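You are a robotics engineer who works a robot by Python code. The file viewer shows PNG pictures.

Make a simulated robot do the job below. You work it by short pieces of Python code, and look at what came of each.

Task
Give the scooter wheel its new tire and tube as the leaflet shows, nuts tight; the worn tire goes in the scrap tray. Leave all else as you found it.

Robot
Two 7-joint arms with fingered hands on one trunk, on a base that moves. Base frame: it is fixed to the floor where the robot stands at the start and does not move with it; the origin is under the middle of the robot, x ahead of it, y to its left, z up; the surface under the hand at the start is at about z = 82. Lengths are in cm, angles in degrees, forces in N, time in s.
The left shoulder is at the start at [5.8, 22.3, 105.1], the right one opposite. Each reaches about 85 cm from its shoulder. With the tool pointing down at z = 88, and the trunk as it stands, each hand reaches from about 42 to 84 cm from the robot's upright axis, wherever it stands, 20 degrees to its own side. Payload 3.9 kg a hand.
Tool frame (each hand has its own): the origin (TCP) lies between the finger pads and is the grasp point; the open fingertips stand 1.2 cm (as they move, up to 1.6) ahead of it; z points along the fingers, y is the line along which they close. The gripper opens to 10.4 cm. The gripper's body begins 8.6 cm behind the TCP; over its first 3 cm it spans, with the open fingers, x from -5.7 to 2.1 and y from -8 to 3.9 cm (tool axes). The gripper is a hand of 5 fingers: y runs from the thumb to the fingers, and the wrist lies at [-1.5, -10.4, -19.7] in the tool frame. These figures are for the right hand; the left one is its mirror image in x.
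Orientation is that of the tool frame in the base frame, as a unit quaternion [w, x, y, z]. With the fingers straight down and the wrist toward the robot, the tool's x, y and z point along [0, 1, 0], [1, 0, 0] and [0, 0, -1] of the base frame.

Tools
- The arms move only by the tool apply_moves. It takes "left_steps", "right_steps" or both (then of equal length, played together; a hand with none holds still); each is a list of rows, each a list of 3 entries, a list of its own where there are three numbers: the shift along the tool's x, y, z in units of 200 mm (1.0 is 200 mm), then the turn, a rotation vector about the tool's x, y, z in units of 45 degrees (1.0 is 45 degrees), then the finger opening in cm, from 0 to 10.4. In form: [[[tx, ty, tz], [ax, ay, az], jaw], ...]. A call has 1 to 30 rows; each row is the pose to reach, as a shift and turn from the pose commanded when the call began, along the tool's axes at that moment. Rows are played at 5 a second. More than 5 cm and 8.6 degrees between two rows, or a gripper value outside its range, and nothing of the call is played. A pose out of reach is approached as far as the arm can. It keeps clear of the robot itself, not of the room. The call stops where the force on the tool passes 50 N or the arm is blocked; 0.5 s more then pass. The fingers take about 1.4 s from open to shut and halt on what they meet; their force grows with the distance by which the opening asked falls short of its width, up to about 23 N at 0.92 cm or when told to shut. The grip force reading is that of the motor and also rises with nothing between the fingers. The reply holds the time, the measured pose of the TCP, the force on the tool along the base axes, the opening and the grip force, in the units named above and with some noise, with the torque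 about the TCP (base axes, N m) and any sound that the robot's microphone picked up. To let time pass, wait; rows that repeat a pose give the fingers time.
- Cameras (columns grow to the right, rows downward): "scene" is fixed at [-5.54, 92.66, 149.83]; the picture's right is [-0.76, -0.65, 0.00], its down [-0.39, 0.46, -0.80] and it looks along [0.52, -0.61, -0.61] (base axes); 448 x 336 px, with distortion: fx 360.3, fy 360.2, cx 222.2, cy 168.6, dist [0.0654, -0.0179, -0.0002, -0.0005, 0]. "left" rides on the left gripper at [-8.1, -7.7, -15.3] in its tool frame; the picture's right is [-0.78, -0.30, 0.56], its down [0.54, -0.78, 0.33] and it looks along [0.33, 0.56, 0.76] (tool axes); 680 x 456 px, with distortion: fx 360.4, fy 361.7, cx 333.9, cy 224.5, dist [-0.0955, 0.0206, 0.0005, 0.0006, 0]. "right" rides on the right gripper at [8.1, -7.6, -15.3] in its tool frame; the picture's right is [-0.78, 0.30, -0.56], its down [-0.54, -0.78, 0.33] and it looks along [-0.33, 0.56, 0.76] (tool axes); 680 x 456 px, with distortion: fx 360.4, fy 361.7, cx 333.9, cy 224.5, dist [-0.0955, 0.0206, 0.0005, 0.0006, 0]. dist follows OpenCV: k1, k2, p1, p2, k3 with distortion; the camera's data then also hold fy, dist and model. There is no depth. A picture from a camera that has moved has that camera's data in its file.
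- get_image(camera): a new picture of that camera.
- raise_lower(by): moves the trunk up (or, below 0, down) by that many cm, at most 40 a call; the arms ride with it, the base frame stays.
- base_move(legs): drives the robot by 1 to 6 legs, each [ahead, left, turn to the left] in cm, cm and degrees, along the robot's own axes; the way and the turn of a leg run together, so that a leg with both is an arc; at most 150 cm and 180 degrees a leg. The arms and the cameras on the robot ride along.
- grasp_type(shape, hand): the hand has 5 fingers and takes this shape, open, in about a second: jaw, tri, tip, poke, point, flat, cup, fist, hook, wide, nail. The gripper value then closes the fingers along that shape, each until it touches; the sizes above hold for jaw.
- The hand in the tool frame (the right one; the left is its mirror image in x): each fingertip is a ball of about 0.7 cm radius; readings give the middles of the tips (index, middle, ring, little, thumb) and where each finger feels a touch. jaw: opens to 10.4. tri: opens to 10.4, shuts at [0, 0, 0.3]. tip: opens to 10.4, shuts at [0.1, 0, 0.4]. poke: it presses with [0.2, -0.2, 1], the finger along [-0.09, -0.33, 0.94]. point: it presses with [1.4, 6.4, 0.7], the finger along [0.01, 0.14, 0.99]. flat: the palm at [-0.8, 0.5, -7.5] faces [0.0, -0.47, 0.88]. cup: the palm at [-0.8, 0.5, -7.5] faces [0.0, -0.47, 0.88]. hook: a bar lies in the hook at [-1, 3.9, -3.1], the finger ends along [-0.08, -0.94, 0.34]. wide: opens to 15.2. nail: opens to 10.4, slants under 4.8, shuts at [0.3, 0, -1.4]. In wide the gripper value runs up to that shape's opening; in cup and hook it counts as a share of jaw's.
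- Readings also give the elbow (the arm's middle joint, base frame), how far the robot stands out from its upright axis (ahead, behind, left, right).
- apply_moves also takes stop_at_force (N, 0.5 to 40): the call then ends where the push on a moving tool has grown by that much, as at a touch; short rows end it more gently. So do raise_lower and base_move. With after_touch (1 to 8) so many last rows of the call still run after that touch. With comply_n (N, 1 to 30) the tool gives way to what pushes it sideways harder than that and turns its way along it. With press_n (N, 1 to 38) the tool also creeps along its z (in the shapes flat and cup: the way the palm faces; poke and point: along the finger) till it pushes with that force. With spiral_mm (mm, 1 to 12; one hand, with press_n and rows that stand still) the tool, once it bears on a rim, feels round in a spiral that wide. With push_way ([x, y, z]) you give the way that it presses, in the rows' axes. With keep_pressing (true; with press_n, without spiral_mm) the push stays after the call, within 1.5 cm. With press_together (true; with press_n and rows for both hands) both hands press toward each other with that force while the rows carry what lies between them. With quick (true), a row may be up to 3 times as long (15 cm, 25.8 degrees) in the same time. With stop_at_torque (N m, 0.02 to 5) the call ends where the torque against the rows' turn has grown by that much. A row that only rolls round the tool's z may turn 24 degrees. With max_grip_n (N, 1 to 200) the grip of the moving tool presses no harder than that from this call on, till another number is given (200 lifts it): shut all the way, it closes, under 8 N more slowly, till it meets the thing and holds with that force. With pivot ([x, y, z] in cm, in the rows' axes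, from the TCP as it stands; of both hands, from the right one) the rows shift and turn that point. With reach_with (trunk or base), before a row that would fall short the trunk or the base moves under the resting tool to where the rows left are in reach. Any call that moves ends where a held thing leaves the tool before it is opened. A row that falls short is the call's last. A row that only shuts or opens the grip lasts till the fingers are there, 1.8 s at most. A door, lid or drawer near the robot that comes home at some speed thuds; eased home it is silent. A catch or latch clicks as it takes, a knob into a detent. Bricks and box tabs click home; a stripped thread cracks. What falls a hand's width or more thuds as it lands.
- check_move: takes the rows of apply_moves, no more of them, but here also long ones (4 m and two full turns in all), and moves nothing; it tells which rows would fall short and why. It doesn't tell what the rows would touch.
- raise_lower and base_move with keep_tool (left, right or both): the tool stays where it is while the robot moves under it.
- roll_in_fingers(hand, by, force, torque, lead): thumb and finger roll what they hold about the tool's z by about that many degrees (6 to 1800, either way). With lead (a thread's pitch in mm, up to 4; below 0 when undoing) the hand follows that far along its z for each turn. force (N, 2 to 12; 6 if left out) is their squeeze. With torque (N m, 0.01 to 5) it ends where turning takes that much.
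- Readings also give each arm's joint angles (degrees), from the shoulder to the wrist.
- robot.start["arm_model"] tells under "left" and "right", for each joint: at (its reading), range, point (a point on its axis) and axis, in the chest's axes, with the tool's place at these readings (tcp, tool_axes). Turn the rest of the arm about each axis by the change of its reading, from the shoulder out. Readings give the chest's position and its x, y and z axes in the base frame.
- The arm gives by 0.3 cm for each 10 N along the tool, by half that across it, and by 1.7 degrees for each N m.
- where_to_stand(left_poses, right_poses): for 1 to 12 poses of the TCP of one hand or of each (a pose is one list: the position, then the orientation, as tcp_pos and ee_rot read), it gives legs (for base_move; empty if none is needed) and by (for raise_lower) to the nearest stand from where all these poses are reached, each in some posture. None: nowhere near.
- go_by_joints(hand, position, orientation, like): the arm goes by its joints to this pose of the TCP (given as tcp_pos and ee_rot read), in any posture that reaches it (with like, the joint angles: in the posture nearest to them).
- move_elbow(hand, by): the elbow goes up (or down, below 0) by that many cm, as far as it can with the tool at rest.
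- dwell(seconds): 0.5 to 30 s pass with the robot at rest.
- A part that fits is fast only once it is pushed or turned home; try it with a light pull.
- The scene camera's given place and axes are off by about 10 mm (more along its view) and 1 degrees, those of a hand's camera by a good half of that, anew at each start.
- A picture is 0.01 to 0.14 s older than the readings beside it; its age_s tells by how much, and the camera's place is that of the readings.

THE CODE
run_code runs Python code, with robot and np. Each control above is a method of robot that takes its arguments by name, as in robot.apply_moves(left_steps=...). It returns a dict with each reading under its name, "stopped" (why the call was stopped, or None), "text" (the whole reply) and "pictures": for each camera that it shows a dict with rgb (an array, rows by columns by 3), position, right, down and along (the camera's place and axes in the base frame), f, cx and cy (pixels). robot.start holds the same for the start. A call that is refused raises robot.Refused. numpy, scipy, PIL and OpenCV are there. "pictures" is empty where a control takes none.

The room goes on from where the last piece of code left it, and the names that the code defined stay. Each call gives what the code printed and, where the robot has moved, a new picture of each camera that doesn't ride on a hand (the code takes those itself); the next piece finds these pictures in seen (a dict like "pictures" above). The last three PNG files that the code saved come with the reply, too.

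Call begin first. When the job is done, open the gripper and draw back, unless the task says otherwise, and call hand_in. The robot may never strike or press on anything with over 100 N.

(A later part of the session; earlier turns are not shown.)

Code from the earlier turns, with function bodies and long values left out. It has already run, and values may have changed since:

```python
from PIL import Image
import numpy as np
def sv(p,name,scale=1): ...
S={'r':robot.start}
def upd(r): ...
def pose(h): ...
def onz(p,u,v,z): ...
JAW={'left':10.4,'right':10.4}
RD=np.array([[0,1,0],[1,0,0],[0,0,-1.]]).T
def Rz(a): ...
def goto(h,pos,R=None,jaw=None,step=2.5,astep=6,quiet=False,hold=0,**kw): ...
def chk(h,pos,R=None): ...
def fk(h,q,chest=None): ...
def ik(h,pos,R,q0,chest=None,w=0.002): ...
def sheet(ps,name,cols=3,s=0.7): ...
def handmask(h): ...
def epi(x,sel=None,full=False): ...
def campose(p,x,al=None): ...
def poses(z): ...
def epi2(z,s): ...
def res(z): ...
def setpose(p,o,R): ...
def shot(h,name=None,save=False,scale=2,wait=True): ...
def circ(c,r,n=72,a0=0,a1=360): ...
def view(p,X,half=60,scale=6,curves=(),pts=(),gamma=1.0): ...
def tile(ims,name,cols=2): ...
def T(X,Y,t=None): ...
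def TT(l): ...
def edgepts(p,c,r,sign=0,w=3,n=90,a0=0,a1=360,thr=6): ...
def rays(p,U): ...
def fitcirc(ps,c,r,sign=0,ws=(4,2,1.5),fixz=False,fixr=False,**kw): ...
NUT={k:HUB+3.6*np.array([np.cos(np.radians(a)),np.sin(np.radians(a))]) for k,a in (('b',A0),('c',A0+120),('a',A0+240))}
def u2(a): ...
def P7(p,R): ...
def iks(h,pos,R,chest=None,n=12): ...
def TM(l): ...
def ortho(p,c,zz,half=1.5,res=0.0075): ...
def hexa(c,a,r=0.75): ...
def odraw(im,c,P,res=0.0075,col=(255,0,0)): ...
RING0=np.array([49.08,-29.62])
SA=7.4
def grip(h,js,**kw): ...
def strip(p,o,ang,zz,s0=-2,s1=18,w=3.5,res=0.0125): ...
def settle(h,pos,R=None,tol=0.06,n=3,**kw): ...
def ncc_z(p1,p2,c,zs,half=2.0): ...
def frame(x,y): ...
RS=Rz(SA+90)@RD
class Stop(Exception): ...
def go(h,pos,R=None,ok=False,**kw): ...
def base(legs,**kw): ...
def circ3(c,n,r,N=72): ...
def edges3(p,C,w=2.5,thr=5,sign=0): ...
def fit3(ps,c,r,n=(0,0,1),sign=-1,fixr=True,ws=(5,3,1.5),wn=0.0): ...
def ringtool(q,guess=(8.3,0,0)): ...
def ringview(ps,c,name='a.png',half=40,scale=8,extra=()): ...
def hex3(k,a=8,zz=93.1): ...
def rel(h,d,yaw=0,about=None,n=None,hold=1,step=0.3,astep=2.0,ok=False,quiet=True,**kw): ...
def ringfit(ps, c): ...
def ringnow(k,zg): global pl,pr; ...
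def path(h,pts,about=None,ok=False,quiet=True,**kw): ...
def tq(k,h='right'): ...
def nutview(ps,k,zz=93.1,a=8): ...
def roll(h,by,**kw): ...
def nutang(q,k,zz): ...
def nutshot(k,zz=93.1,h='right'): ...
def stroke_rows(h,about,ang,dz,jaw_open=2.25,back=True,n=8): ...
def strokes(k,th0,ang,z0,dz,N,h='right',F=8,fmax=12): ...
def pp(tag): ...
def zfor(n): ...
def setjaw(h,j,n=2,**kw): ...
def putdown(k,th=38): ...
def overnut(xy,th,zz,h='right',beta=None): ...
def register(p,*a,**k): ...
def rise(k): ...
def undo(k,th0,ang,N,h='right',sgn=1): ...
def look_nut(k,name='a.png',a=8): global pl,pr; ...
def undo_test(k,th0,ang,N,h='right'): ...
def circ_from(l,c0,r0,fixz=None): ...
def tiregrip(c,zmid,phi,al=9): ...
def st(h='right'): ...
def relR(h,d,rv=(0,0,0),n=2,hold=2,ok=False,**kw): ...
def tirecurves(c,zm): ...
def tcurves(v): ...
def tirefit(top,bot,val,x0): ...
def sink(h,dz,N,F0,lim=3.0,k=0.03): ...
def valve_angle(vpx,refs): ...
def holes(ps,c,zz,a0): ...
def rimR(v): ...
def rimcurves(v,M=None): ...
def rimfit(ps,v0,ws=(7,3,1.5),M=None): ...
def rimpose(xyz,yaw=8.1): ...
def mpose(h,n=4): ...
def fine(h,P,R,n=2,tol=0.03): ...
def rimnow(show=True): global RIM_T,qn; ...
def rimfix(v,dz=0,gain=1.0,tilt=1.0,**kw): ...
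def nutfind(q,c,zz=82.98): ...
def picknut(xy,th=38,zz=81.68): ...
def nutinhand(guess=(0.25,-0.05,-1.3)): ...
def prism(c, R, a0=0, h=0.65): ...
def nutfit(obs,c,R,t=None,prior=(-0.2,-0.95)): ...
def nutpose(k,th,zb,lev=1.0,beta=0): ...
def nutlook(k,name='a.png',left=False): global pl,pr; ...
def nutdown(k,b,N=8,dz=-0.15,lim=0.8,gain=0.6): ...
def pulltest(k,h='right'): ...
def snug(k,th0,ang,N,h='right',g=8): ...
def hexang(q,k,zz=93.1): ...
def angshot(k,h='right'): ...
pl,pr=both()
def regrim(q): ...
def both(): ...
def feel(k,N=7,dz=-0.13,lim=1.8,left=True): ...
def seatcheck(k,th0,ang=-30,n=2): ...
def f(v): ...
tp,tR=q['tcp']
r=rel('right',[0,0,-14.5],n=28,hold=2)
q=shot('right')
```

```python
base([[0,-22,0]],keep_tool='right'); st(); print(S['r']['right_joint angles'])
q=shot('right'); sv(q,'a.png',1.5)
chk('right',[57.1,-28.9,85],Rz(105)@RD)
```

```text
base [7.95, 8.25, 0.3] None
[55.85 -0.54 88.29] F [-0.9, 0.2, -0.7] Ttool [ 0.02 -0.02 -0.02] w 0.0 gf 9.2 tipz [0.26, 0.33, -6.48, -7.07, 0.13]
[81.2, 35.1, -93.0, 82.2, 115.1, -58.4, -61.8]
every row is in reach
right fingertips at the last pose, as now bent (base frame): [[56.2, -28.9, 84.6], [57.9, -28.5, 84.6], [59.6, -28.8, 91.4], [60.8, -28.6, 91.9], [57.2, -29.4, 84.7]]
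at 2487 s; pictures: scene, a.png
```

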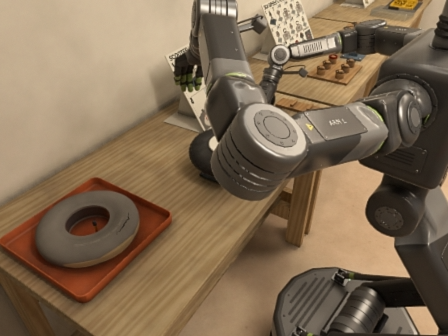

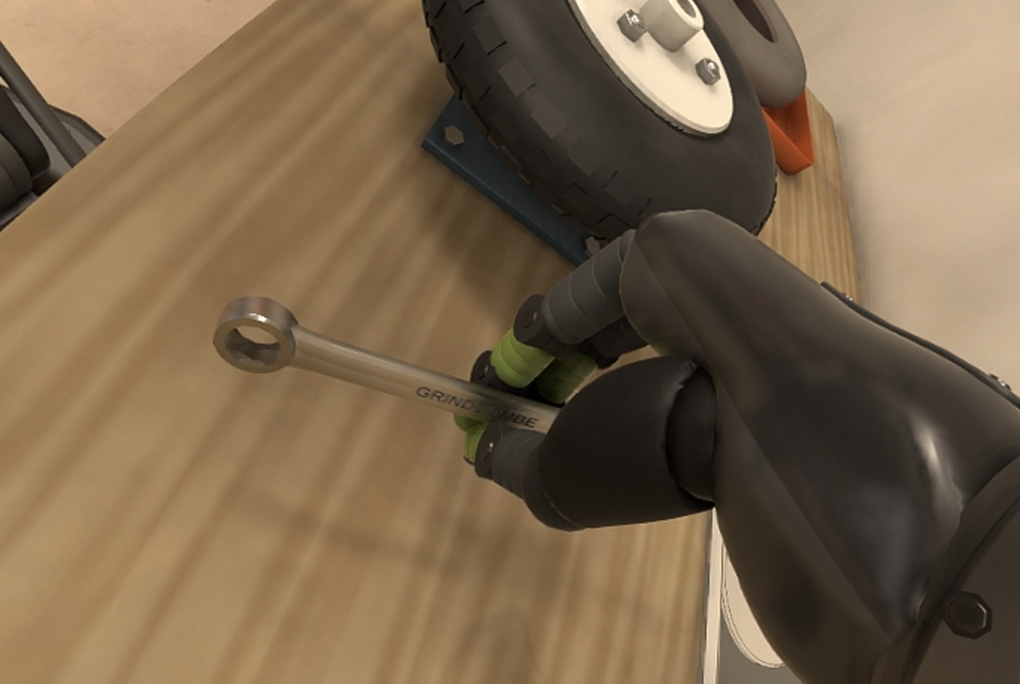

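```python
G=np.array(RING0)+8.1*u2(SA)-0.35*u2(SA+90)
p0,R0=pose('right'); RG=Rz(89)@RD
r=go('right',[(G[0]+p0[0])/2,(G[1]+p0[1])/2,88.3],Rz(94)@RD,step=0.55,quiet=True); st()
r=go('right',[G[0],G[1],88.0],RG,step=0.55,quiet=True,hold=2); st()
settle('right',[G[0],G[1],86.5],RG,step=0.3,tol=0.12)
q=shot('right'); sv(q,'b.png',1.5); Image.fromarray(strip(q,RING0,SA,84.55)).save('a.png')
```

```text
[ 56.57 -14.89  88.25] F [-0.4, 0.0, -0.7] Ttool [ 0.02 -0.03 -0.02] w 0.0 gf 9.1 tipz [0.26, 0.33, -6.48, -7.07, 0.19]
[ 57.08 -29.04  87.95] F [-0.37, -0.35, -0.87] Ttool [ 0.04  0.02 -0.03] w 0.0 gf 8.5 tipz [0.26, 0.33, -6.48, -7.07, 0.0]
at 2501 s; pictures: scene, b.png, a.png
```

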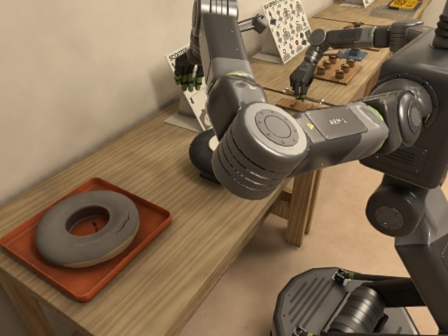

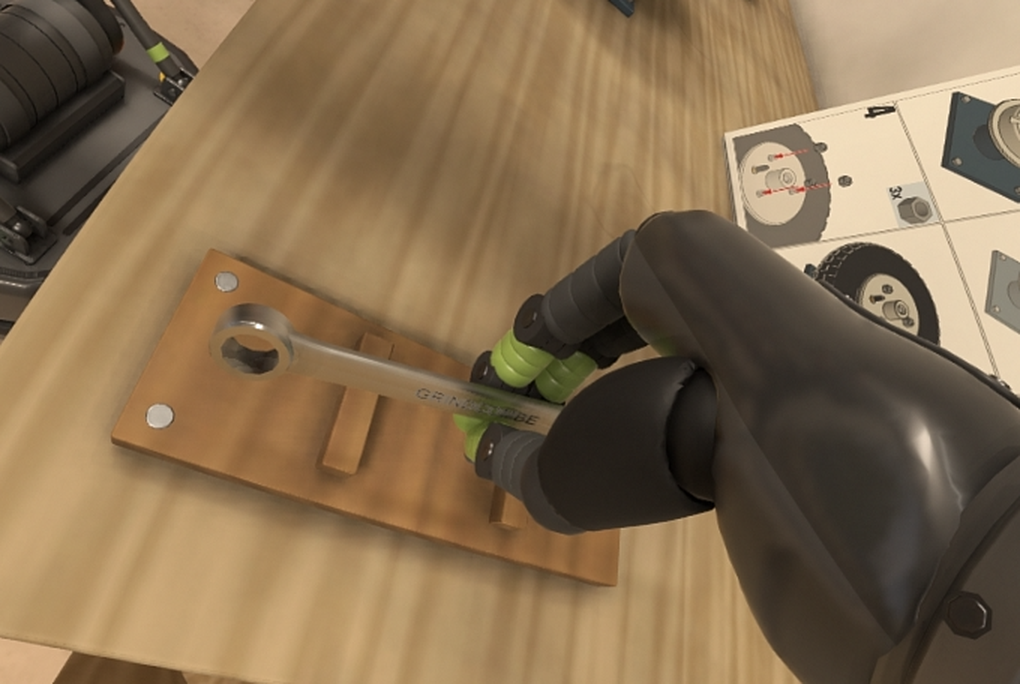

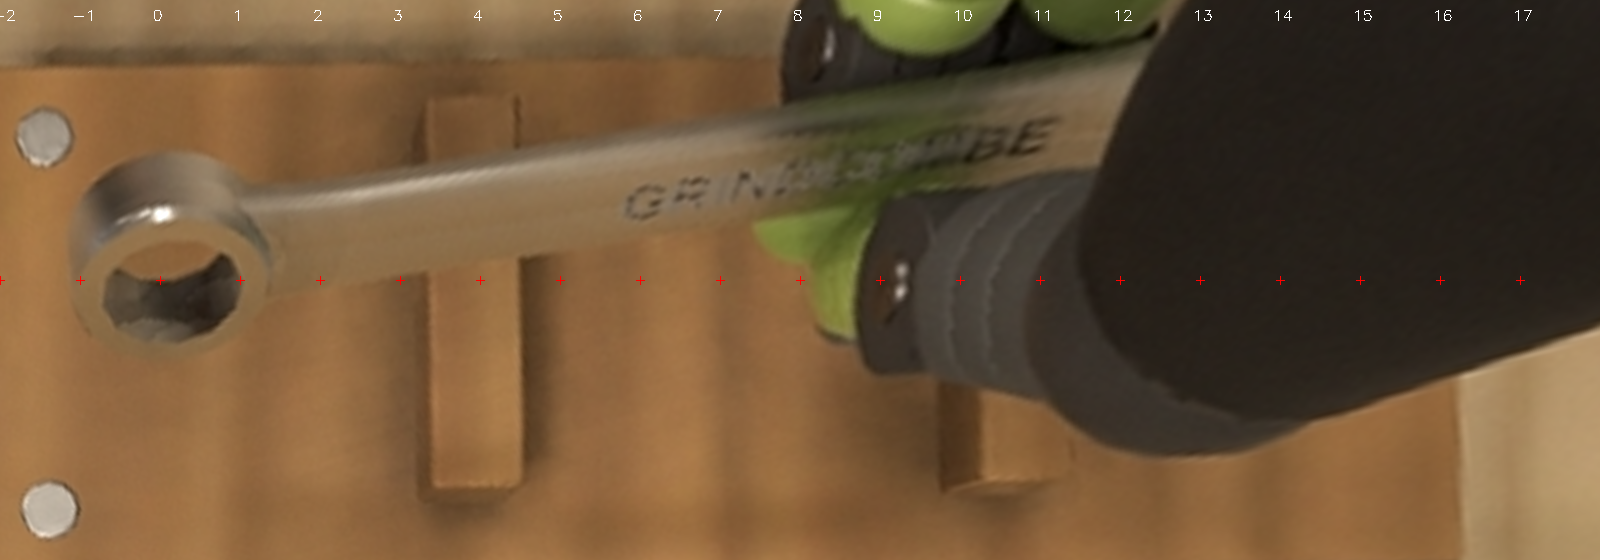

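```python
r=rel('right',[-0.1,0,-0.6],yaw=-3,step=0.2,astep=1)
r=rel('right',[0,0,-2.6],step=0.15,stop_at_force=2.0,ok=True,hold=0); st()
q0=shot('right')
ims=[q0]
for js in ([0.3,0.3,0.6,0.6],[0.9,0.9,1.2,1.2],[1.5,1.5,1.8,1.8],[2.1,2.1,2.4,2.4,2.7,2.7]):
    r=grip('right',js); ims.append(shot('right'))
sheet(ims,'b.png',3,0.7)
```

```text
right t 2506.0 pos [57.13, -28.91, 84.32] q [0.001, 0.035, 0.999, 0.001] F [-0.4, 0.5, -0.4] T [0.01, -0.01, -0.01] w 0.0 gf 9.3 stop stopped in row 14 (right hand): the force on the tool changed by as much as was asked; the commanded pose now lies on the row's line, as far along as the tool got
   >> right joints allow a turn about the tool's z of: [50.0, -90.0]
   >> stopped in row 14 (right hand): the force on the tool changed by as much as was asked; the commanded pose now lies on the row's line, as far along as the tool got
[ 57.13 -28.91  84.32] F [-0.4, 0.5, -0.4] Ttool [-0.01 -0.01  0.01] w 0.0 gf 9.3 tipz [0.35, 0.33, -6.48, -7.07, 0.22]
right t 2508.2 pos [57.04, -28.88, 84.37] q [0.001, 0.035, 0.999, 0.001] F [0.3, 0.5, 0.0] T [0.01, -0.02, -0.03] w 0.46 gf 0.0 stop None
   >> left_mean force: [0.01, 0.08, 0.02]
   >> right_mean force: [0.11, 0.3, 0.19]
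   >> right_touch: [[0.58, 0.9, 0.52], -, -, -, [0.35, -0.42, 0.06]]
   >> right joints allow a turn about the tool's z of: [50.0, -90.0]
   tips [[0.92, 0.68, 0.37], [-0.85, 0.64, 0.37], [-2.5, -0.39, -6.48], [-3.73, -0.52, -7.07], [0.05, -0.74, 0.17]]
right t 2510.6 pos [57.25, -28.78, 84.37] q [0.002, 0.035, 0.999, 0.001] F [0.3, 1.5, 2.5] T [0.0, 0.02, 0.04] w 1.3 gf 0.0 stop None
   >> left_mean force: [0.15, 0.26, -0.02]
   >> right_mean force: [-0.01, 0.52, 0.87]
   >> right_touch: [-, -, -, -, [0.37, -1.83, 1.23]]
   >> right joints allow a turn about the tool's z of: [50.0, -90.0]
   tips [[0.96, 1.25, 0.39], [-0.91, 1.42, 0.34], [-2.54, -0.82, -5.68], [-3.56, -0.87, -6.41], [-0.02, -1.52, 0.26]]
right t 2512.4 pos [57.24, -28.82, 84.35] q [0.001, 0.035, 0.999, 0.001] F [1.0, 1.4, 3.0] T [-0.02, 0.04, 0.02] w 1.99 gf 0.1 stop None
   >> left_mean force: [0.31, -0.24, -0.12]
   >> right_mean force: [-0.24, 1.1, 2.82]
   >> right_touch: [[0.91, 1.72, 1.19], -, -, -, [0.37, -2.2, 1.23]]
   >> right joints allow a turn about the tool's z of: [50.0, -90.0]
   tips [[0.82, 1.61, 0.44], [-0.91, 1.62, 0.42], [-2.53, -0.7, -5.63], [-3.61, -0.83, -6.2], [0.01, -1.89, 0.33]]
right t 2514.6 pos [56.99, -28.8, 84.41] q [0.001, 0.035, 0.999, 0.001] F [1.0, 0.4, 2.5] T [-0.09, 0.02, -0.01] w 2.79 gf 0.1 stop None
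   >> left_mean force: [-0.06, 0.23, 0.05]
   >> right_mean force: [0.07, 0.39, 2.67]
   >> right_touch: [-, -, -, -, [0.36, -2.5, 1.22]]
   >> right joints allow a turn about the tool's z of: [50.0, -90.0]
   tips [[0.89, 2.09, 0.4], [-0.87, 1.97, 0.48], [-2.53, -0.7, -5.63], [-3.61, -0.83, -6.2], [-0.05, -2.15, 0.34]]
at 2515 s; pictures: scene, b.png
```

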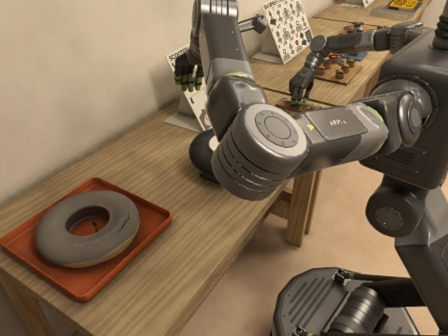

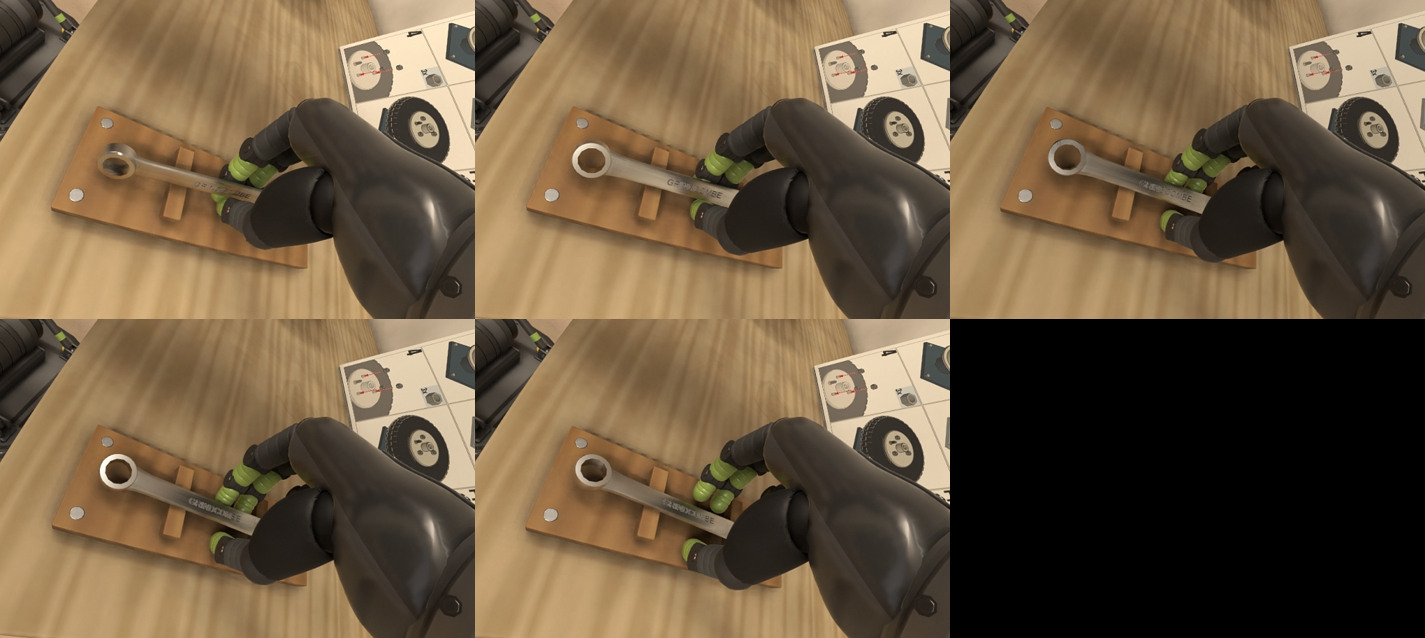

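```python
r=rel('right',[0,0,3],step=0.4,hold=0)
r=go('right',[57.1,-28.8,90],RS,step=1,hold=2,quiet=True)
q=shot('right'); q['nomask']=True
Image.fromarray(strip(q,RING0,SA,84.82)).save('a.png')
print(fit3([q],np.r_[RING0,85.05],1.02,ws=(9,3,1.5)))
```

```text
(array([ 48.826, -29.33 ,  84.724]), array([-0.02 ,  0.019,  1.   ]), np.float64(1.0199998258224274), 75, np.float64(0.0051267900280003165))
at 2519 s; pictures: scene, a.png
```

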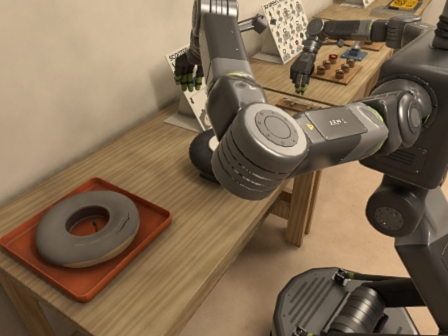

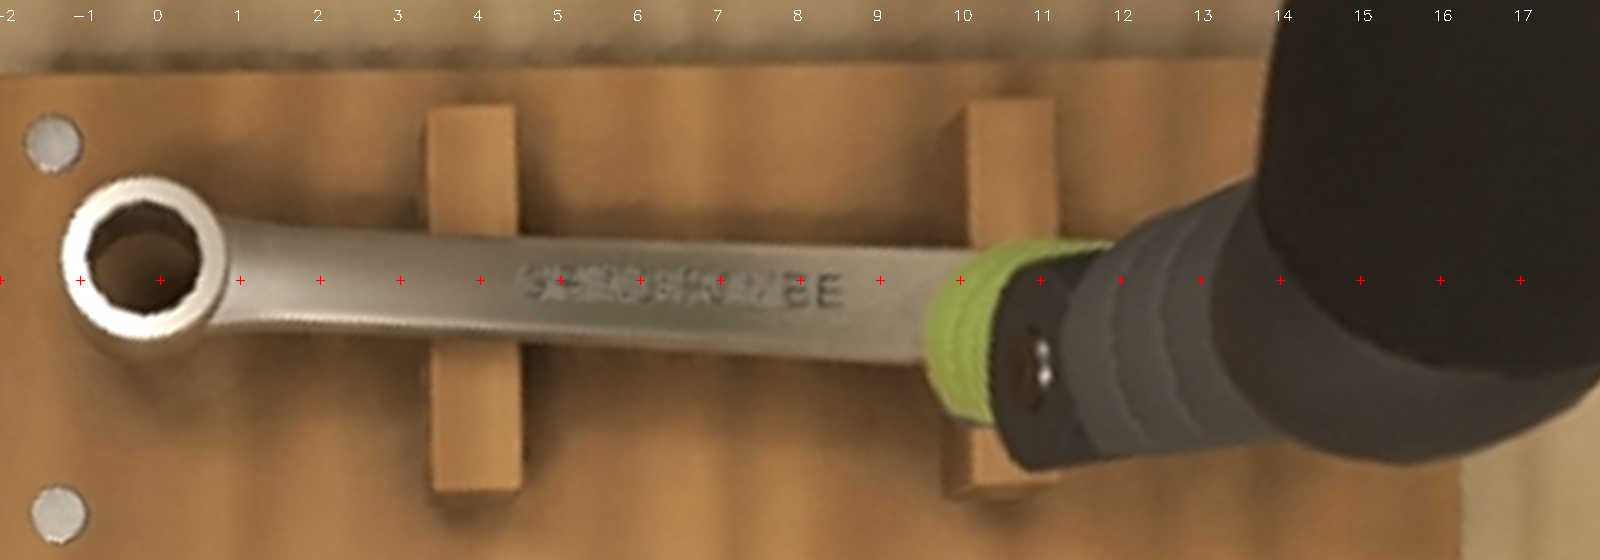

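```python
G=np.array(RING0)+8.1*u2(SA)-0.26*u2(SA+90); RG=Rz(94.3)@RD
r=go('right',[G[0],G[1],86.0],RG,jaw=2.7,step=0.7,hold=1,quiet=True); settle('right',[G[0],G[1],86.0],RG,tol=0.1)
r=rel('right',[0,0,-1.9],step=0.1,hold=0,stop_at_force=1.8,ok=True); st()
p,R=pose('right')
r=rel('right',[G[0]-p[0],G[1]-p[1],0.3],n=2,hold=3); st()
grip('right',[2.0,1.6,0,0,0],max_grip_n=5)
grip('right',[0,0,0],max_grip_n=9)
r=rel('right',[0,0,0.8],step=0.2,hold=3); st()
def spn():
    q=shot('right'); q['nomask']=True; r=S['r']
    try: o=ringtool(q,SPG[0]); SPG[0]=o[0]
    except Exception as e: o='no fit'
    print(o,r['right_gripper_width'],[r['right_touch'][i] for i in (0,1,4)] if r.get('right_touch') else None); return q
SPG=[np.array([8.25,0,-0.3])]
for i in range(3):
    q=spn(); upd(robot.dwell(seconds=4))
sv(q,'a.png',1.5)
```

```text
right t 2526.7 pos [57.04, -28.81, 84.48] q [0.002, -0.039, 0.999, -0.001] F [0.2, 0.5, 0.5] T [-0.01, 0.02, 0.02] w 2.78 gf 0.0 stop stopped in row 18 (right hand): the force on the tool changed by as much as was asked; the commanded pose now lies on the row's line, as far along as the tool got
   >> right joints allow a turn about the tool's z of: [60.0, -80.0]
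   >> stopped in row 18 (right hand): the force on the tool changed by as much as was asked; the commanded pose now lies on the row's line, as far along as the tool got
[ 57.04 -28.81  84.48] F [0.2, 0.5, 0.5] Ttool [ 0.01  0.02 -0.02] w 2.78 gf 0.0 tipz [0.39, 0.48, -5.63, -6.2, 0.34]
[ 57.17 -28.93  84.65] F [-0.06, 0.04, 0.01] Ttool [ 0.   -0.01  0.01] w 2.77 gf 0.1 tipz [0.39, 0.48, -5.63, -6.2, 0.34]
right t 2530.6 pos [57.16, -28.94, 84.63] q [0.003, -0.039, 0.999, -0.001] F [-0.6, 0.2, -0.9] T [-0.04, 0.03, 0.03] w 0.76 gf 5.3 stop None
   >> left_mean force: [0.0, 0.01, -0.1]
   >> right_mean force: [0.05, -0.02, 0.0]
   >> right_touch: [[0.81, 0.61, 0.37], [-0.8, 0.75, 0.43], -, -, [-0.02, -0.67, 0.3]]
   >> right joints allow a turn about the tool's z of: [60.0, -80.0]
   tips [[0.86, 1.08, 0.42], [-0.77, 1.18, 0.38], [-2.46, -0.72, -6.07], [-3.63, -0.77, -6.7], [-0.05, -1.28, 0.34]]
right t 2531.5 pos [57.17, -28.92, 84.62] q [0.003, -0.039, 0.999, -0.001] F [0.1, -0.2, -0.1] T [-0.02, 0.01, 0.0] w 0.77 gf 8.8 stop None
   >> left_mean force: [-0.21, -0.15, 0.02]
   >> right_mean force: [0.34, -0.01, 0.3]
   >> right_touch: [[0.87, 0.63, 0.34], [-0.89, 0.69, 0.27], -, -, [0.0, -0.74, 0.32]]
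   >> right joints allow a turn about the tool's z of: [60.0, -80.0]
   tips [[0.88, 1.05, 0.39], [-0.89, 1.23, 0.45], [-2.53, -0.42, -6.48], [-3.7, -0.49, -7.02], [0.06, -1.15, 0.27]]
[ 56.99 -28.85  85.57] F [-0.26, 0.08, -0.76] Ttool [-0.02  0.02  0.02] w 0.77 gf 8.9 tipz [0.39, 0.45, -6.48, -7.07, 0.27]
(array([ 8.273, -0.098,  0.01 ]), array([ 0.023, -0.011, -1.   ]), 75, np.float64(0.0033)) 0.62 [[0.87, 0.62, 0.3], [-0.84, 0.68, 0.25], [0.08, -0.76, 0.28]]
(array([ 8.218, -0.255, -0.402]), array([-0.026, -0.057, -0.998]), 75, np.float64(0.0036)) 0.61 [[0.77, 0.54, 0.3], [-0.84, 0.68, 0.34], [0.05, -0.73, 0.29]]
(array([ 8.246, -0.132, -0.161]), array([ 0.009, -0.039, -0.999]), 75, np.float64(0.0039)) 0.59 [[0.93, 0.75, 0.23], [-0.9, 0.69, 0.38], [0.0, -0.73, 0.34]]
at 2547 s; pictures: scene, a.png
```

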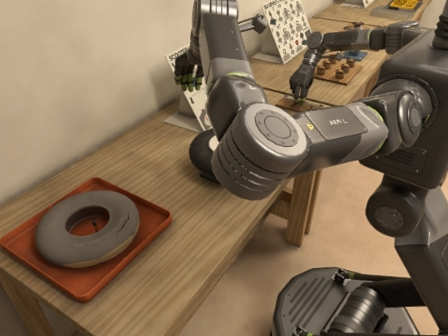

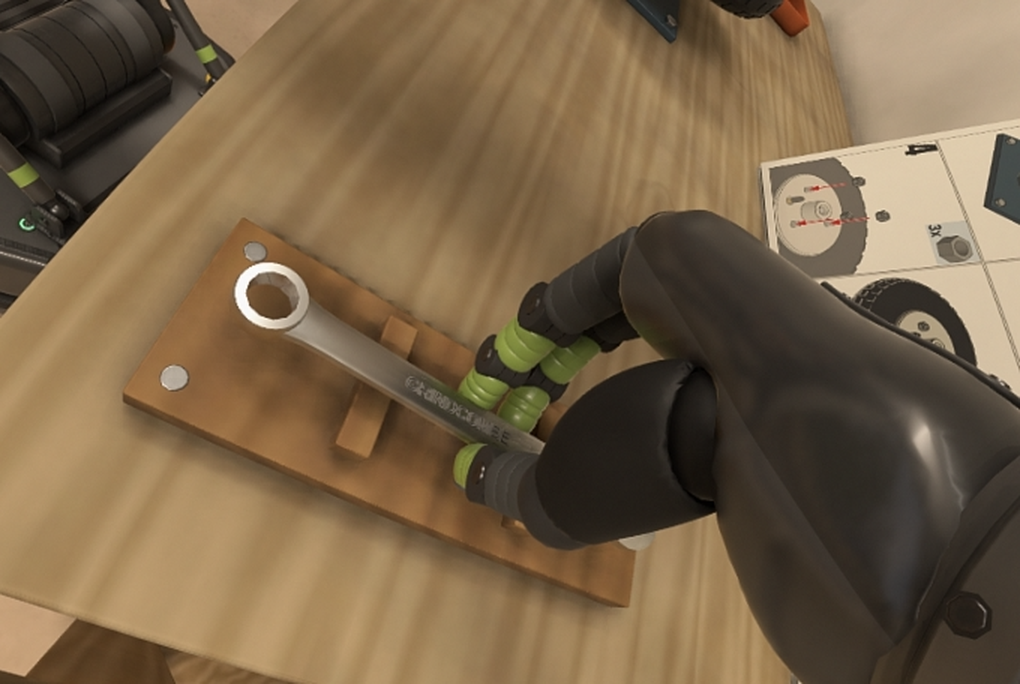

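```python
r=rel('right',[0,0,0.6],n=2)
for i in range(3):
    pts=[(0,0.8*np.sin(k*np.pi/3),0.25*(1-np.cos(k*np.pi/3)),0) for k in range(1,19)]
    path('right',pts); upd(robot.dwell(seconds=5)); q=spn()
sv(q,'a.png',1.5)
```

```text
(array([ 8.227, -0.31 , -0.363]), array([-0.014, -0.044, -0.999]), 75, np.float64(0.0036)) 0.62 [[0.79, 0.66, 0.19], [-0.82, 0.71, 0.3], [-0.05, -0.76, 0.27]]
no fit 0.09 None
(array([  7.675,  -6.723, -15.32 ]), array([-0.993,  0.05 , -0.109]), 4, np.float64(0.0)) 0.09 None
at 2576 s; pictures: scene, a.png
```

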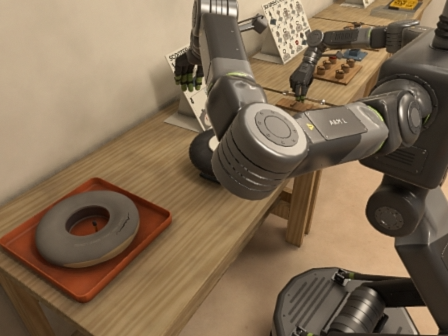

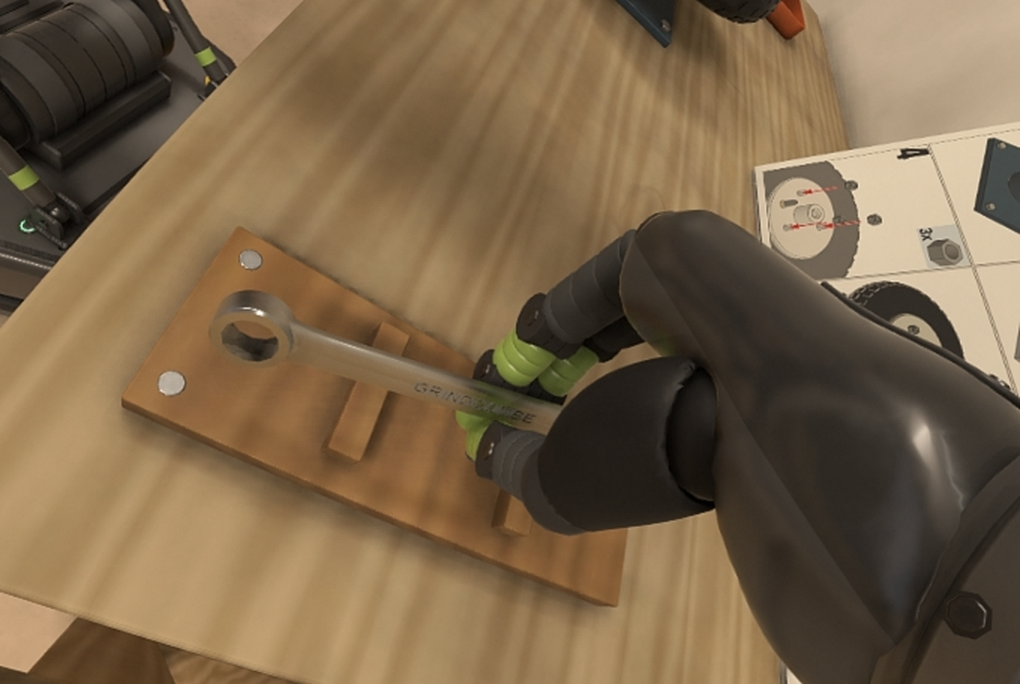

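```python
G=np.array(RING0)+8.1*u2(SA)-0.3*u2(SA+90)
r=go('right',[G[0],G[1],85.6],Rz(89)@RD,step=0.2,astep=1,quiet=True,hold=1)
r=rel('right',[0,0,-1.15],step=0.12,stop_at_force=2.0,ok=True,hold=1); st()
for js in ([0.3,0.3,0.6,0.6],[0.9,0.9,1.2,1.2],[1.5,1.5,1.8,1.8],[2.1,2.1,2.4,2.4,2.7,2.7]):
    JAW['right']=js[-1]; upd(robot.apply_moves(right_steps=[[[0,0,0],[0,0,0],j] for j in js]))
r=rel('right',[0,0,3],step=0.4,hold=0)
r=go('right',[57.1,-28.8,90],RS,step=1,hold=1,quiet=True)
r=upd(robot.grasp_type(shape='nail',hand='right')); setjaw('right',2.4)
q=shot('right'); q['nomask']=True
Image.fromarray(strip(q,RING0,SA,84.82)).save('a.png')
```

```text
[ 57.12 -28.95  84.33] F [-0.1, 0.0, -0.6] Ttool [-0.03  0.02 -0.01] w 0.09 gf 9.1 tipz [0.32, 0.32, -6.48, -7.07, 0.12]
at 2593 s; pictures: scene, a.png
```

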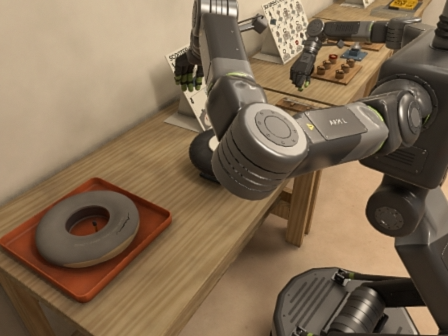

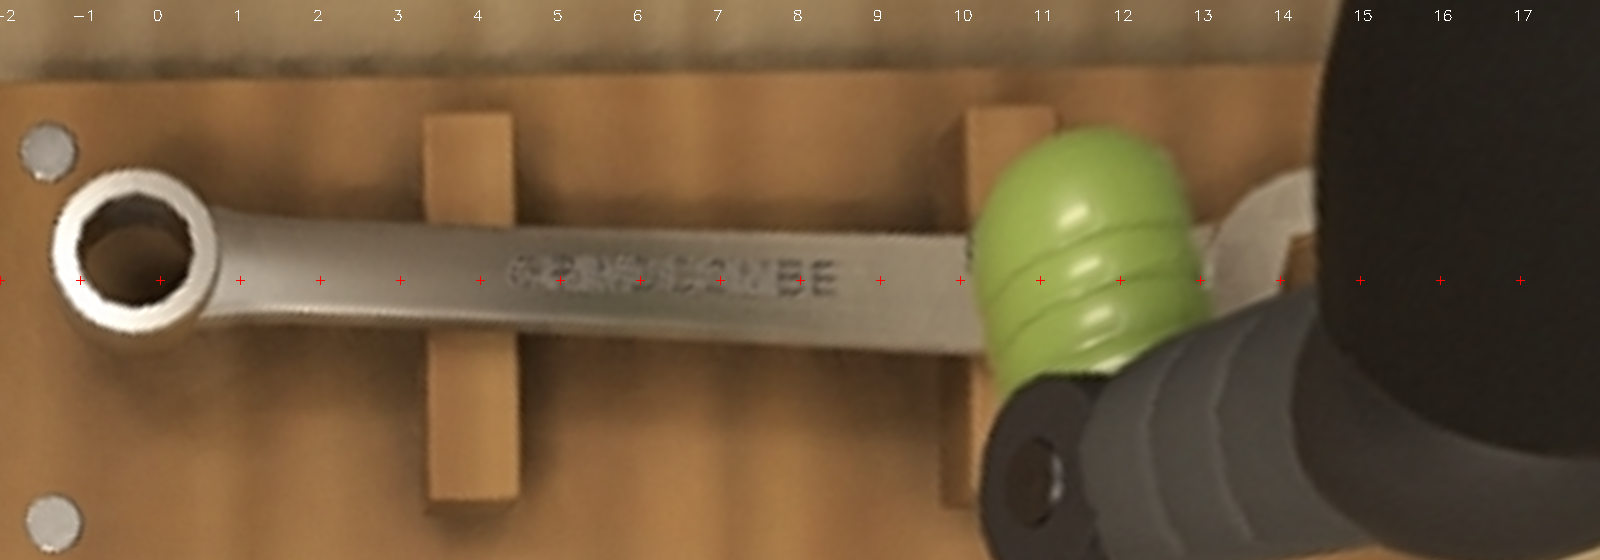

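```python
G=np.array(RING0)+7.57*u2(SA)+0.05*u2(SA+90); RG=Rz(95)@RD
r=go('right',[G[0],G[1],85.5],RG,jaw=2.4,step=0.7,hold=1,quiet=True); settle('right',[G[0],G[1],85.5],RG,tol=0.1)
r=go('right',[G[0],G[1],83.55],RG,step=0.25,hold=2,stop_at_force=2.5,quiet=True); st()
grip('right',[1.9,1.6,0,0,0],max_grip_n=5)
grip('right',[0,0,0],max_grip_n=9)
r=rel('right',[0,0,1.0],step=0.2,hold=3); st()
SPG=[np.array([7.9,-0.2,-1.4])]
for i in range(2):
    q=spn(); upd(robot.dwell(seconds=3))
sv(q,'a.png',1.5)
```

```text
[ 56.65 -28.54  83.62] F [-0.23, -0.06, 0.23] Ttool [0.01 0.   0.03] w 2.46 gf 0.0 tipz [-1.35, -4.76, -5.62, -6.24, -1.48]
right t 2601.3 pos [56.64, -28.56, 83.63] q [-0.001, -0.048, 0.999, 0.002] F [0.1, 0.4, 1.0] T [0.02, 0.0, 0.0] w 0.78 gf 5.0 stop None
   >> left_mean force: [-0.03, -0.1, -0.03]
   >> right_mean force: [0.14, 0.09, 0.21]
   >> right_touch: [[0.02, 0.51, -0.79], -, -, -, [-0.06, -0.73, -0.68]]
   >> right joints allow a turn about the tool's z of: [60.0, -80.0]
   tips [[0.37, 0.96, -1.31], [-0.97, -0.39, -5.39], [-2.49, -0.72, -6.21], [-3.56, -0.78, -6.65], [0.35, -1.38, -1.5]]
right t 2602.2 pos [56.63, -28.54, 83.63] q [-0.001, -0.048, 0.999, 0.002] F [0.3, -0.1, 0.6] T [0.0, 0.02, 0.02] w 0.78 gf 9.0 stop None
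   >> left_mean force: [0.1, -0.29, -0.3]
   >> right_mean force: [0.1, -0.06, 0.25]
   >> right_touch: [[-0.07, 0.51, -0.8], -, -, -, [-0.1, -0.79, -0.71]]
   >> right joints allow a turn about the tool's z of: [60.0, -80.0]
   tips [[0.31, 1.05, -1.3], [-0.87, -0.2, -5.85], [-2.42, -0.46, -6.5], [-3.72, -0.56, -7.02], [0.35, -1.38, -1.5]]
[ 56.63 -28.64  84.73] F [0.29, 0.01, -0.85] Ttool [ 0.01  0.   -0.01] w 0.72 gf 8.8 tipz [-1.3, -5.85, -6.56, -7.02, -1.5]
(array([ 7.843,  0.031, -1.192]), array([ 0.01 , -0.022, -1.   ]), 75, np.float64(0.0033)) 0.72 [[-0.06, 0.56, -0.84], None, [-0.06, -0.8, -0.76]]
(array([ 7.844,  0.034, -1.191]), array([ 0.011, -0.023, -1.   ]), 75, np.float64(0.0036)) 0.72 [[-0.15, 0.46, -0.83], None, [-0.16, -0.83, -0.75]]
at 2611 s; pictures: scene, a.png
```

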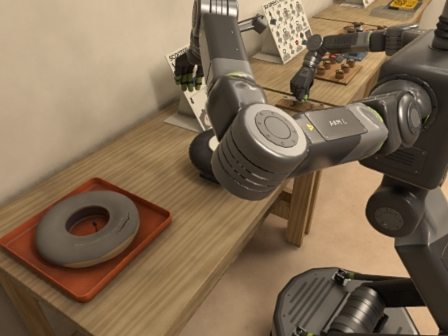

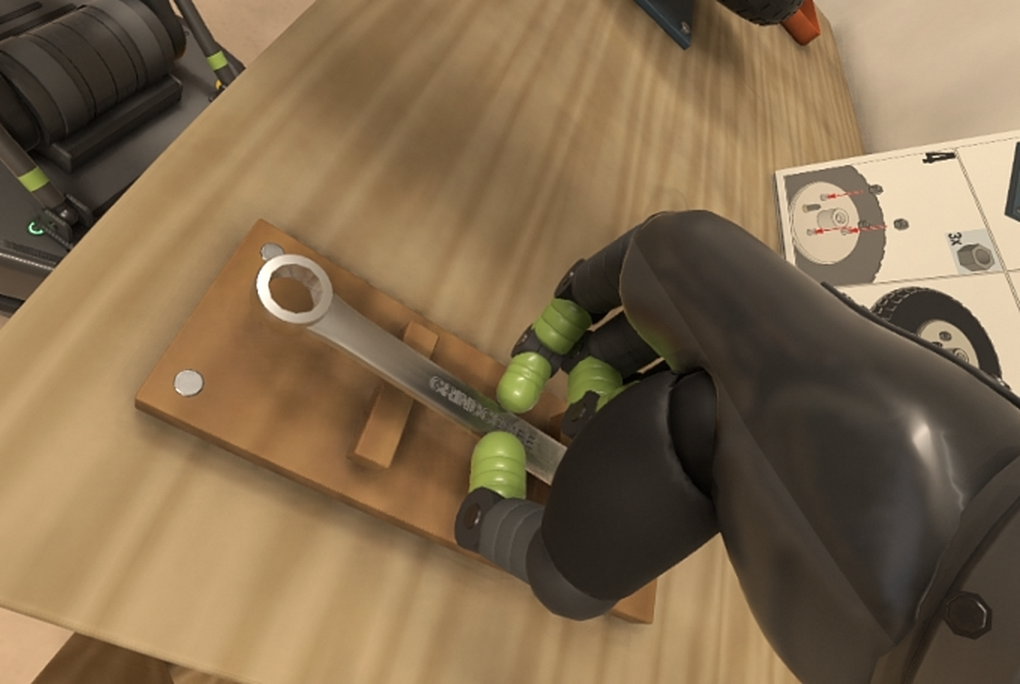

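```python
r=rel('right',[0,0,-1.15],step=0.15,hold=2,stop_at_force=1.5,ok=True); st()
setjaw('right',1.4,2); setjaw('right',2.3,2)
p,R=pose('right'); r=rel('right',[0,0,83.28-p[2]],n=2,hold=3); st()
grip('right',[1.9,1.6,0,0,0],max_grip_n=5)
grip('right',[0,0,0],max_grip_n=9)
r=rel('right',[0,0,1.2],step=0.2,hold=3); st()
q=spn()
for i in range(3):
    pts=[(0,0.8*np.sin(k*np.pi/3),0.25*(1-np.cos(k*np.pi/3)),0) for k in range(1,19)]
    path('right',pts); upd(robot.dwell(seconds=5)); q=spn()
    if S['r']['right_gripper_width']<0.3: break
sv(q,'a.png',1.5)
```

```text
right t 2613.2 pos [56.54, -28.57, 83.68] q [-0.001, -0.048, 0.999, 0.002] F [-0.1, 0.5, -0.3] T [0.02, -0.03, 0.03] w 0.73 gf 8.8 stop stopped in row 9 (right hand): the force on the tool changed by as much as was asked; the commanded pose now lies on the row's line, as far along as the tool got
   >> right_touch: [[0.02, 0.44, -0.77], -, -, -, [0.0, -0.9, -0.68]]
   >> right joints allow a turn about the tool's z of: [60.0, -80.0]
   >> stopped in row 9 (right hand): the force on the tool changed by as much as was asked; the commanded pose now lies on the row's line, as far along as the tool got
[ 56.54 -28.57  83.68] F [-0.1, 0.5, -0.3] Ttool [-0.02 -0.03 -0.03] w 0.73 gf 8.8 tipz [-1.29, -5.85, -6.56, -7.02, -1.48]
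[ 56.53 -28.61  83.42] F [-0.12, 0.07, -0.02] Ttool [ 0.04 -0.01 -0.01] w 2.27 gf 0.0 tipz [-1.27, -4.66, -5.6, -6.08, -1.52]
right t 2618.8 pos [56.54, -28.6, 83.46] q [-0.001, -0.048, 0.999, 0.002] F [0.4, -0.2, 1.8] T [-0.03, 0.0, -0.02] w 0.9 gf 4.7 stop None
   >> left_mean force: [-0.19, 0.0, -0.15]
   >> right_mean force: [0.05, -0.05, 0.45]
   >> right_touch: [[0.29, 0.52, -1.15], -, -, -, [0.27, -0.64, -1.27]]
   >> right joints allow a turn about the tool's z of: [60.0, -80.0]
   tips [[0.27, 1.15, -1.46], [-0.95, -0.36, -5.47], [-2.46, -0.68, -6.05], [-3.59, -0.76, -6.66], [0.21, -1.35, -1.62]]
right t 2619.5 pos [56.54, -28.59, 83.48] q [-0.001, -0.048, 0.999, 0.002] F [-0.2, 0.2, 2.2] T [-0.02, 0.03, -0.01] w 0.86 gf 5.1 stop None
   >> left_mean force: [0.1, 0.17, 0.15]
   >> right_mean force: [0.5, 0.18, 2.4]
   >> right_touch: [[0.23, 0.64, -1.12], -, -, -, [0.19, -0.74, -1.2]]
   >> right joints allow a turn about the tool's z of: [60.0, -80.0]
   tips [[0.37, 1.1, -1.4], [-0.89, -0.36, -5.41], [-2.48, -0.55, -6.08], [-3.62, -0.69, -6.75], [0.22, -1.32, -1.52]]
[ 56.58 -28.54  84.42] F [-0.06, -0.21, -0.67] Ttool [-0.03  0.02  0.03] w 0.8 gf 5.2 tipz [-1.27, -5.41, -6.08, -6.75, -1.52]
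(array([ 7.99 ,  0.248, -0.903]), array([ 0.082, -0.13 , -0.988]), 75, np.float64(0.0043)) 0.71 [[0.25, 0.54, -1.02], None, [0.21, -0.78, -0.82]]
(array([ 7.945, -0.17 , -0.672]), array([ 0.105, -0.106, -0.989]), 75, np.float64(0.0043)) 0.62 [[0.22, 0.5, -0.99], None, [0.14, -0.86, -0.82]]
(array([ 7.911,  0.304, -0.545]), array([ 0.103, -0.12 , -0.987]), 75, np.float64(0.0041)) 0.66 [[0.25, 0.52, -1.06], None, [0.25, -0.7, -0.75]]
(array([ 7.913,  0.029, -0.678]), array([ 0.104, -0.106, -0.989]), 75, np.float64(0.0034)) 0.66 [[0.21, 0.48, -0.99], None, [0.16, -0.88, -0.81]]
at 2651 s; pictures: scene, a.png
```

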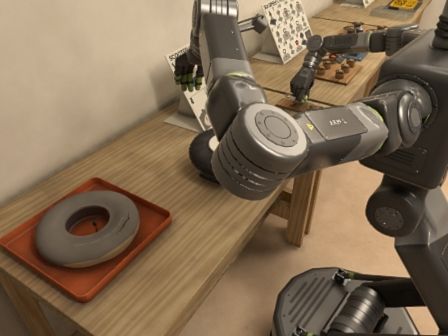

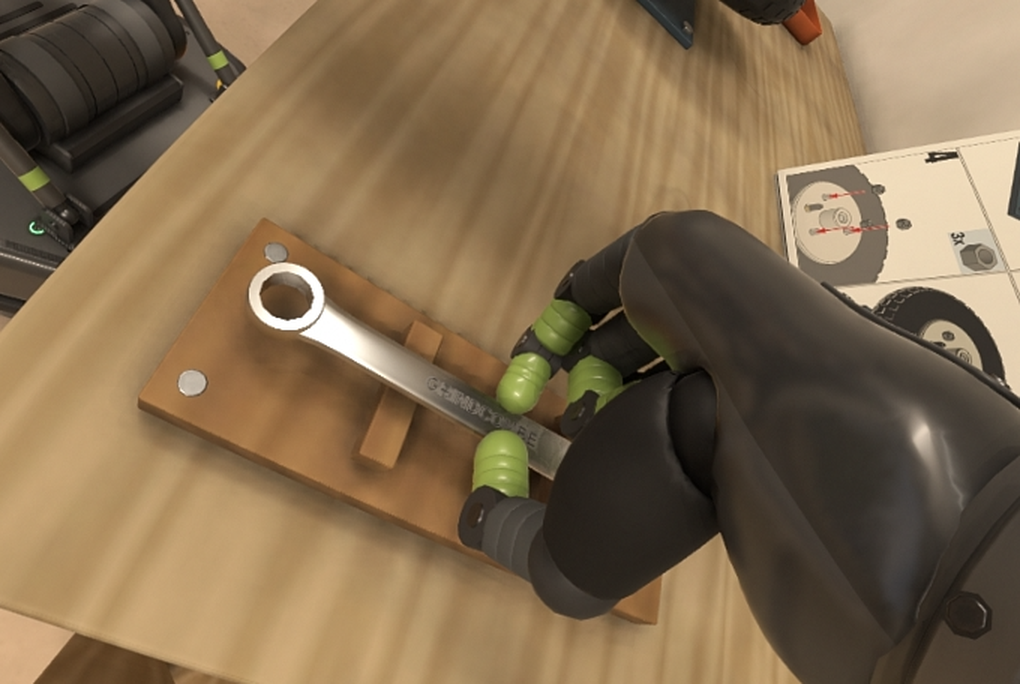

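```python
r=rel('right',[0,0,2.6],step=0.4,hold=0)
r=go('right',[56,-14,87],Rz(95)@RD,step=0.8,quiet=True); assert r['right_gripper_width']>0.4
r=go('right',[56,-2,87],Rz(95)@RD,step=0.8,quiet=True,hold=1); assert r['right_gripper_width']>0.4
q=spn()
base([[0,20,-0.3]],keep_tool='right'); q=spn(); st(); print(S['r']['right_joint angles'],pose('left')[0])
sv(q,'a.png',1.5)
```

```text
(array([ 7.938, -0.07 , -0.588]), array([ 0.087, -0.093, -0.992]), 75, np.float64(0.0035)) 0.67 [[0.2, 0.47, -0.99], None, [0.18, -0.77, -0.79]]
base [8.29, 27.86, -0.1] None
(array([ 7.977, -0.09 , -0.632]), array([ 0.099, -0.083, -0.992]), 75, np.float64(0.004)) 0.67 [[0.19, 0.53, -1.01], None, [0.14, -0.82, -0.81]]
[56.02 -2.39 86.78] F [0.24, 0.23, -0.27] Ttool [-0.01  0.01  0.01] w 0.67 gf 9.0 tipz [-1.29, -5.77, -6.47, -6.98, -1.46]
[74.7, 54.3, -85.0, 72.8, 120.8, -72.4, -86.2] [ 47.47  57.91 114.99]
at 2667 s; pictures: scene, a.png
```

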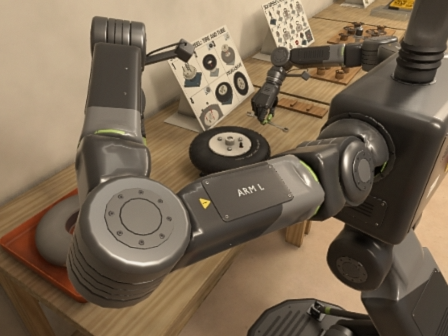

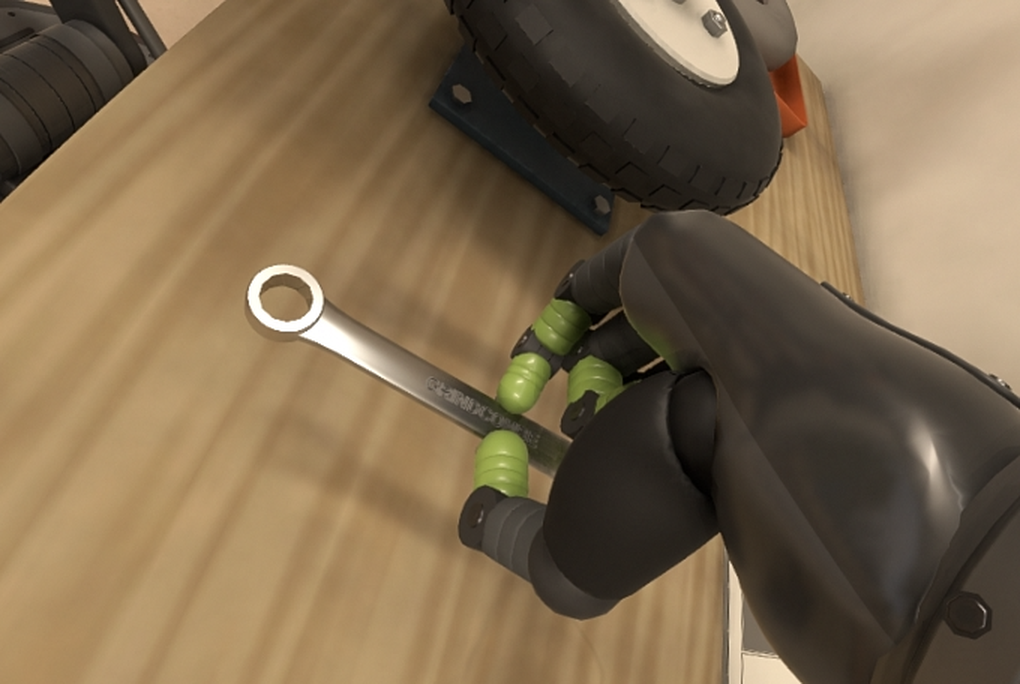

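```python
SP={'c':np.array([7.96,-0.08,-0.62]),'n':np.array([0.095,-0.088,-0.992])}
def spframe():
    z=-SP['n']/np.linalg.norm(SP['n']); x=SP['c']-np.array([0.17,-0.15,-1.35]); x=x-z*(x@z); x/=np.linalg.norm(x)
    return np.c_[x,np.cross(z,x),z]
def sppose(k,hd,ztop):
    R=Rz(hd+90)@RD@spframe().T; return np.r_[NUT[k],ztop]-R@SP['c'],R
r=rel('right',[0,0,11],step=0.8,hold=0); assert r['right_gripper_width']>0.4
P,R=sppose('b',1,97.5); r=go('right',P,R,step=1.0,quiet=True); assert r['right_gripper_width']>0.4
P,R=sppose('b',1,94.9); r=go('right',P,R,step=0.5,quiet=True,hold=2,stop_at_force=3); print(r['right_joint angles'])
r=go('left',[46,42,104],Rz(-20)@RD,step=2,quiet=True)
r=go('left',[48,40,101],Rz(-30)@RD,step=1,quiet=True,hold=1)
q=spn()
X=ringnow('b',94.9); ringview([pl,pr],X,extra=[hex3('b',0)])
```

```text
[85.2, 16.0, -86.3, 52.3, 114.1, -74.2, -58.4]
no fit 0.67 [[0.21, 0.47, -0.97], None, [0.17, -0.8, -0.77]]
ring [55.902 22.793 94.879] 15.17 off [ 0.038 -0.024] tool [ 7.841 -0.177 -0.642] tcp z 93.47 F [0.02, 0.03, -0.6] T [-0.03, -0.02, -0.02] w 0.67
at 2684 s; pictures: scene, a.png
```

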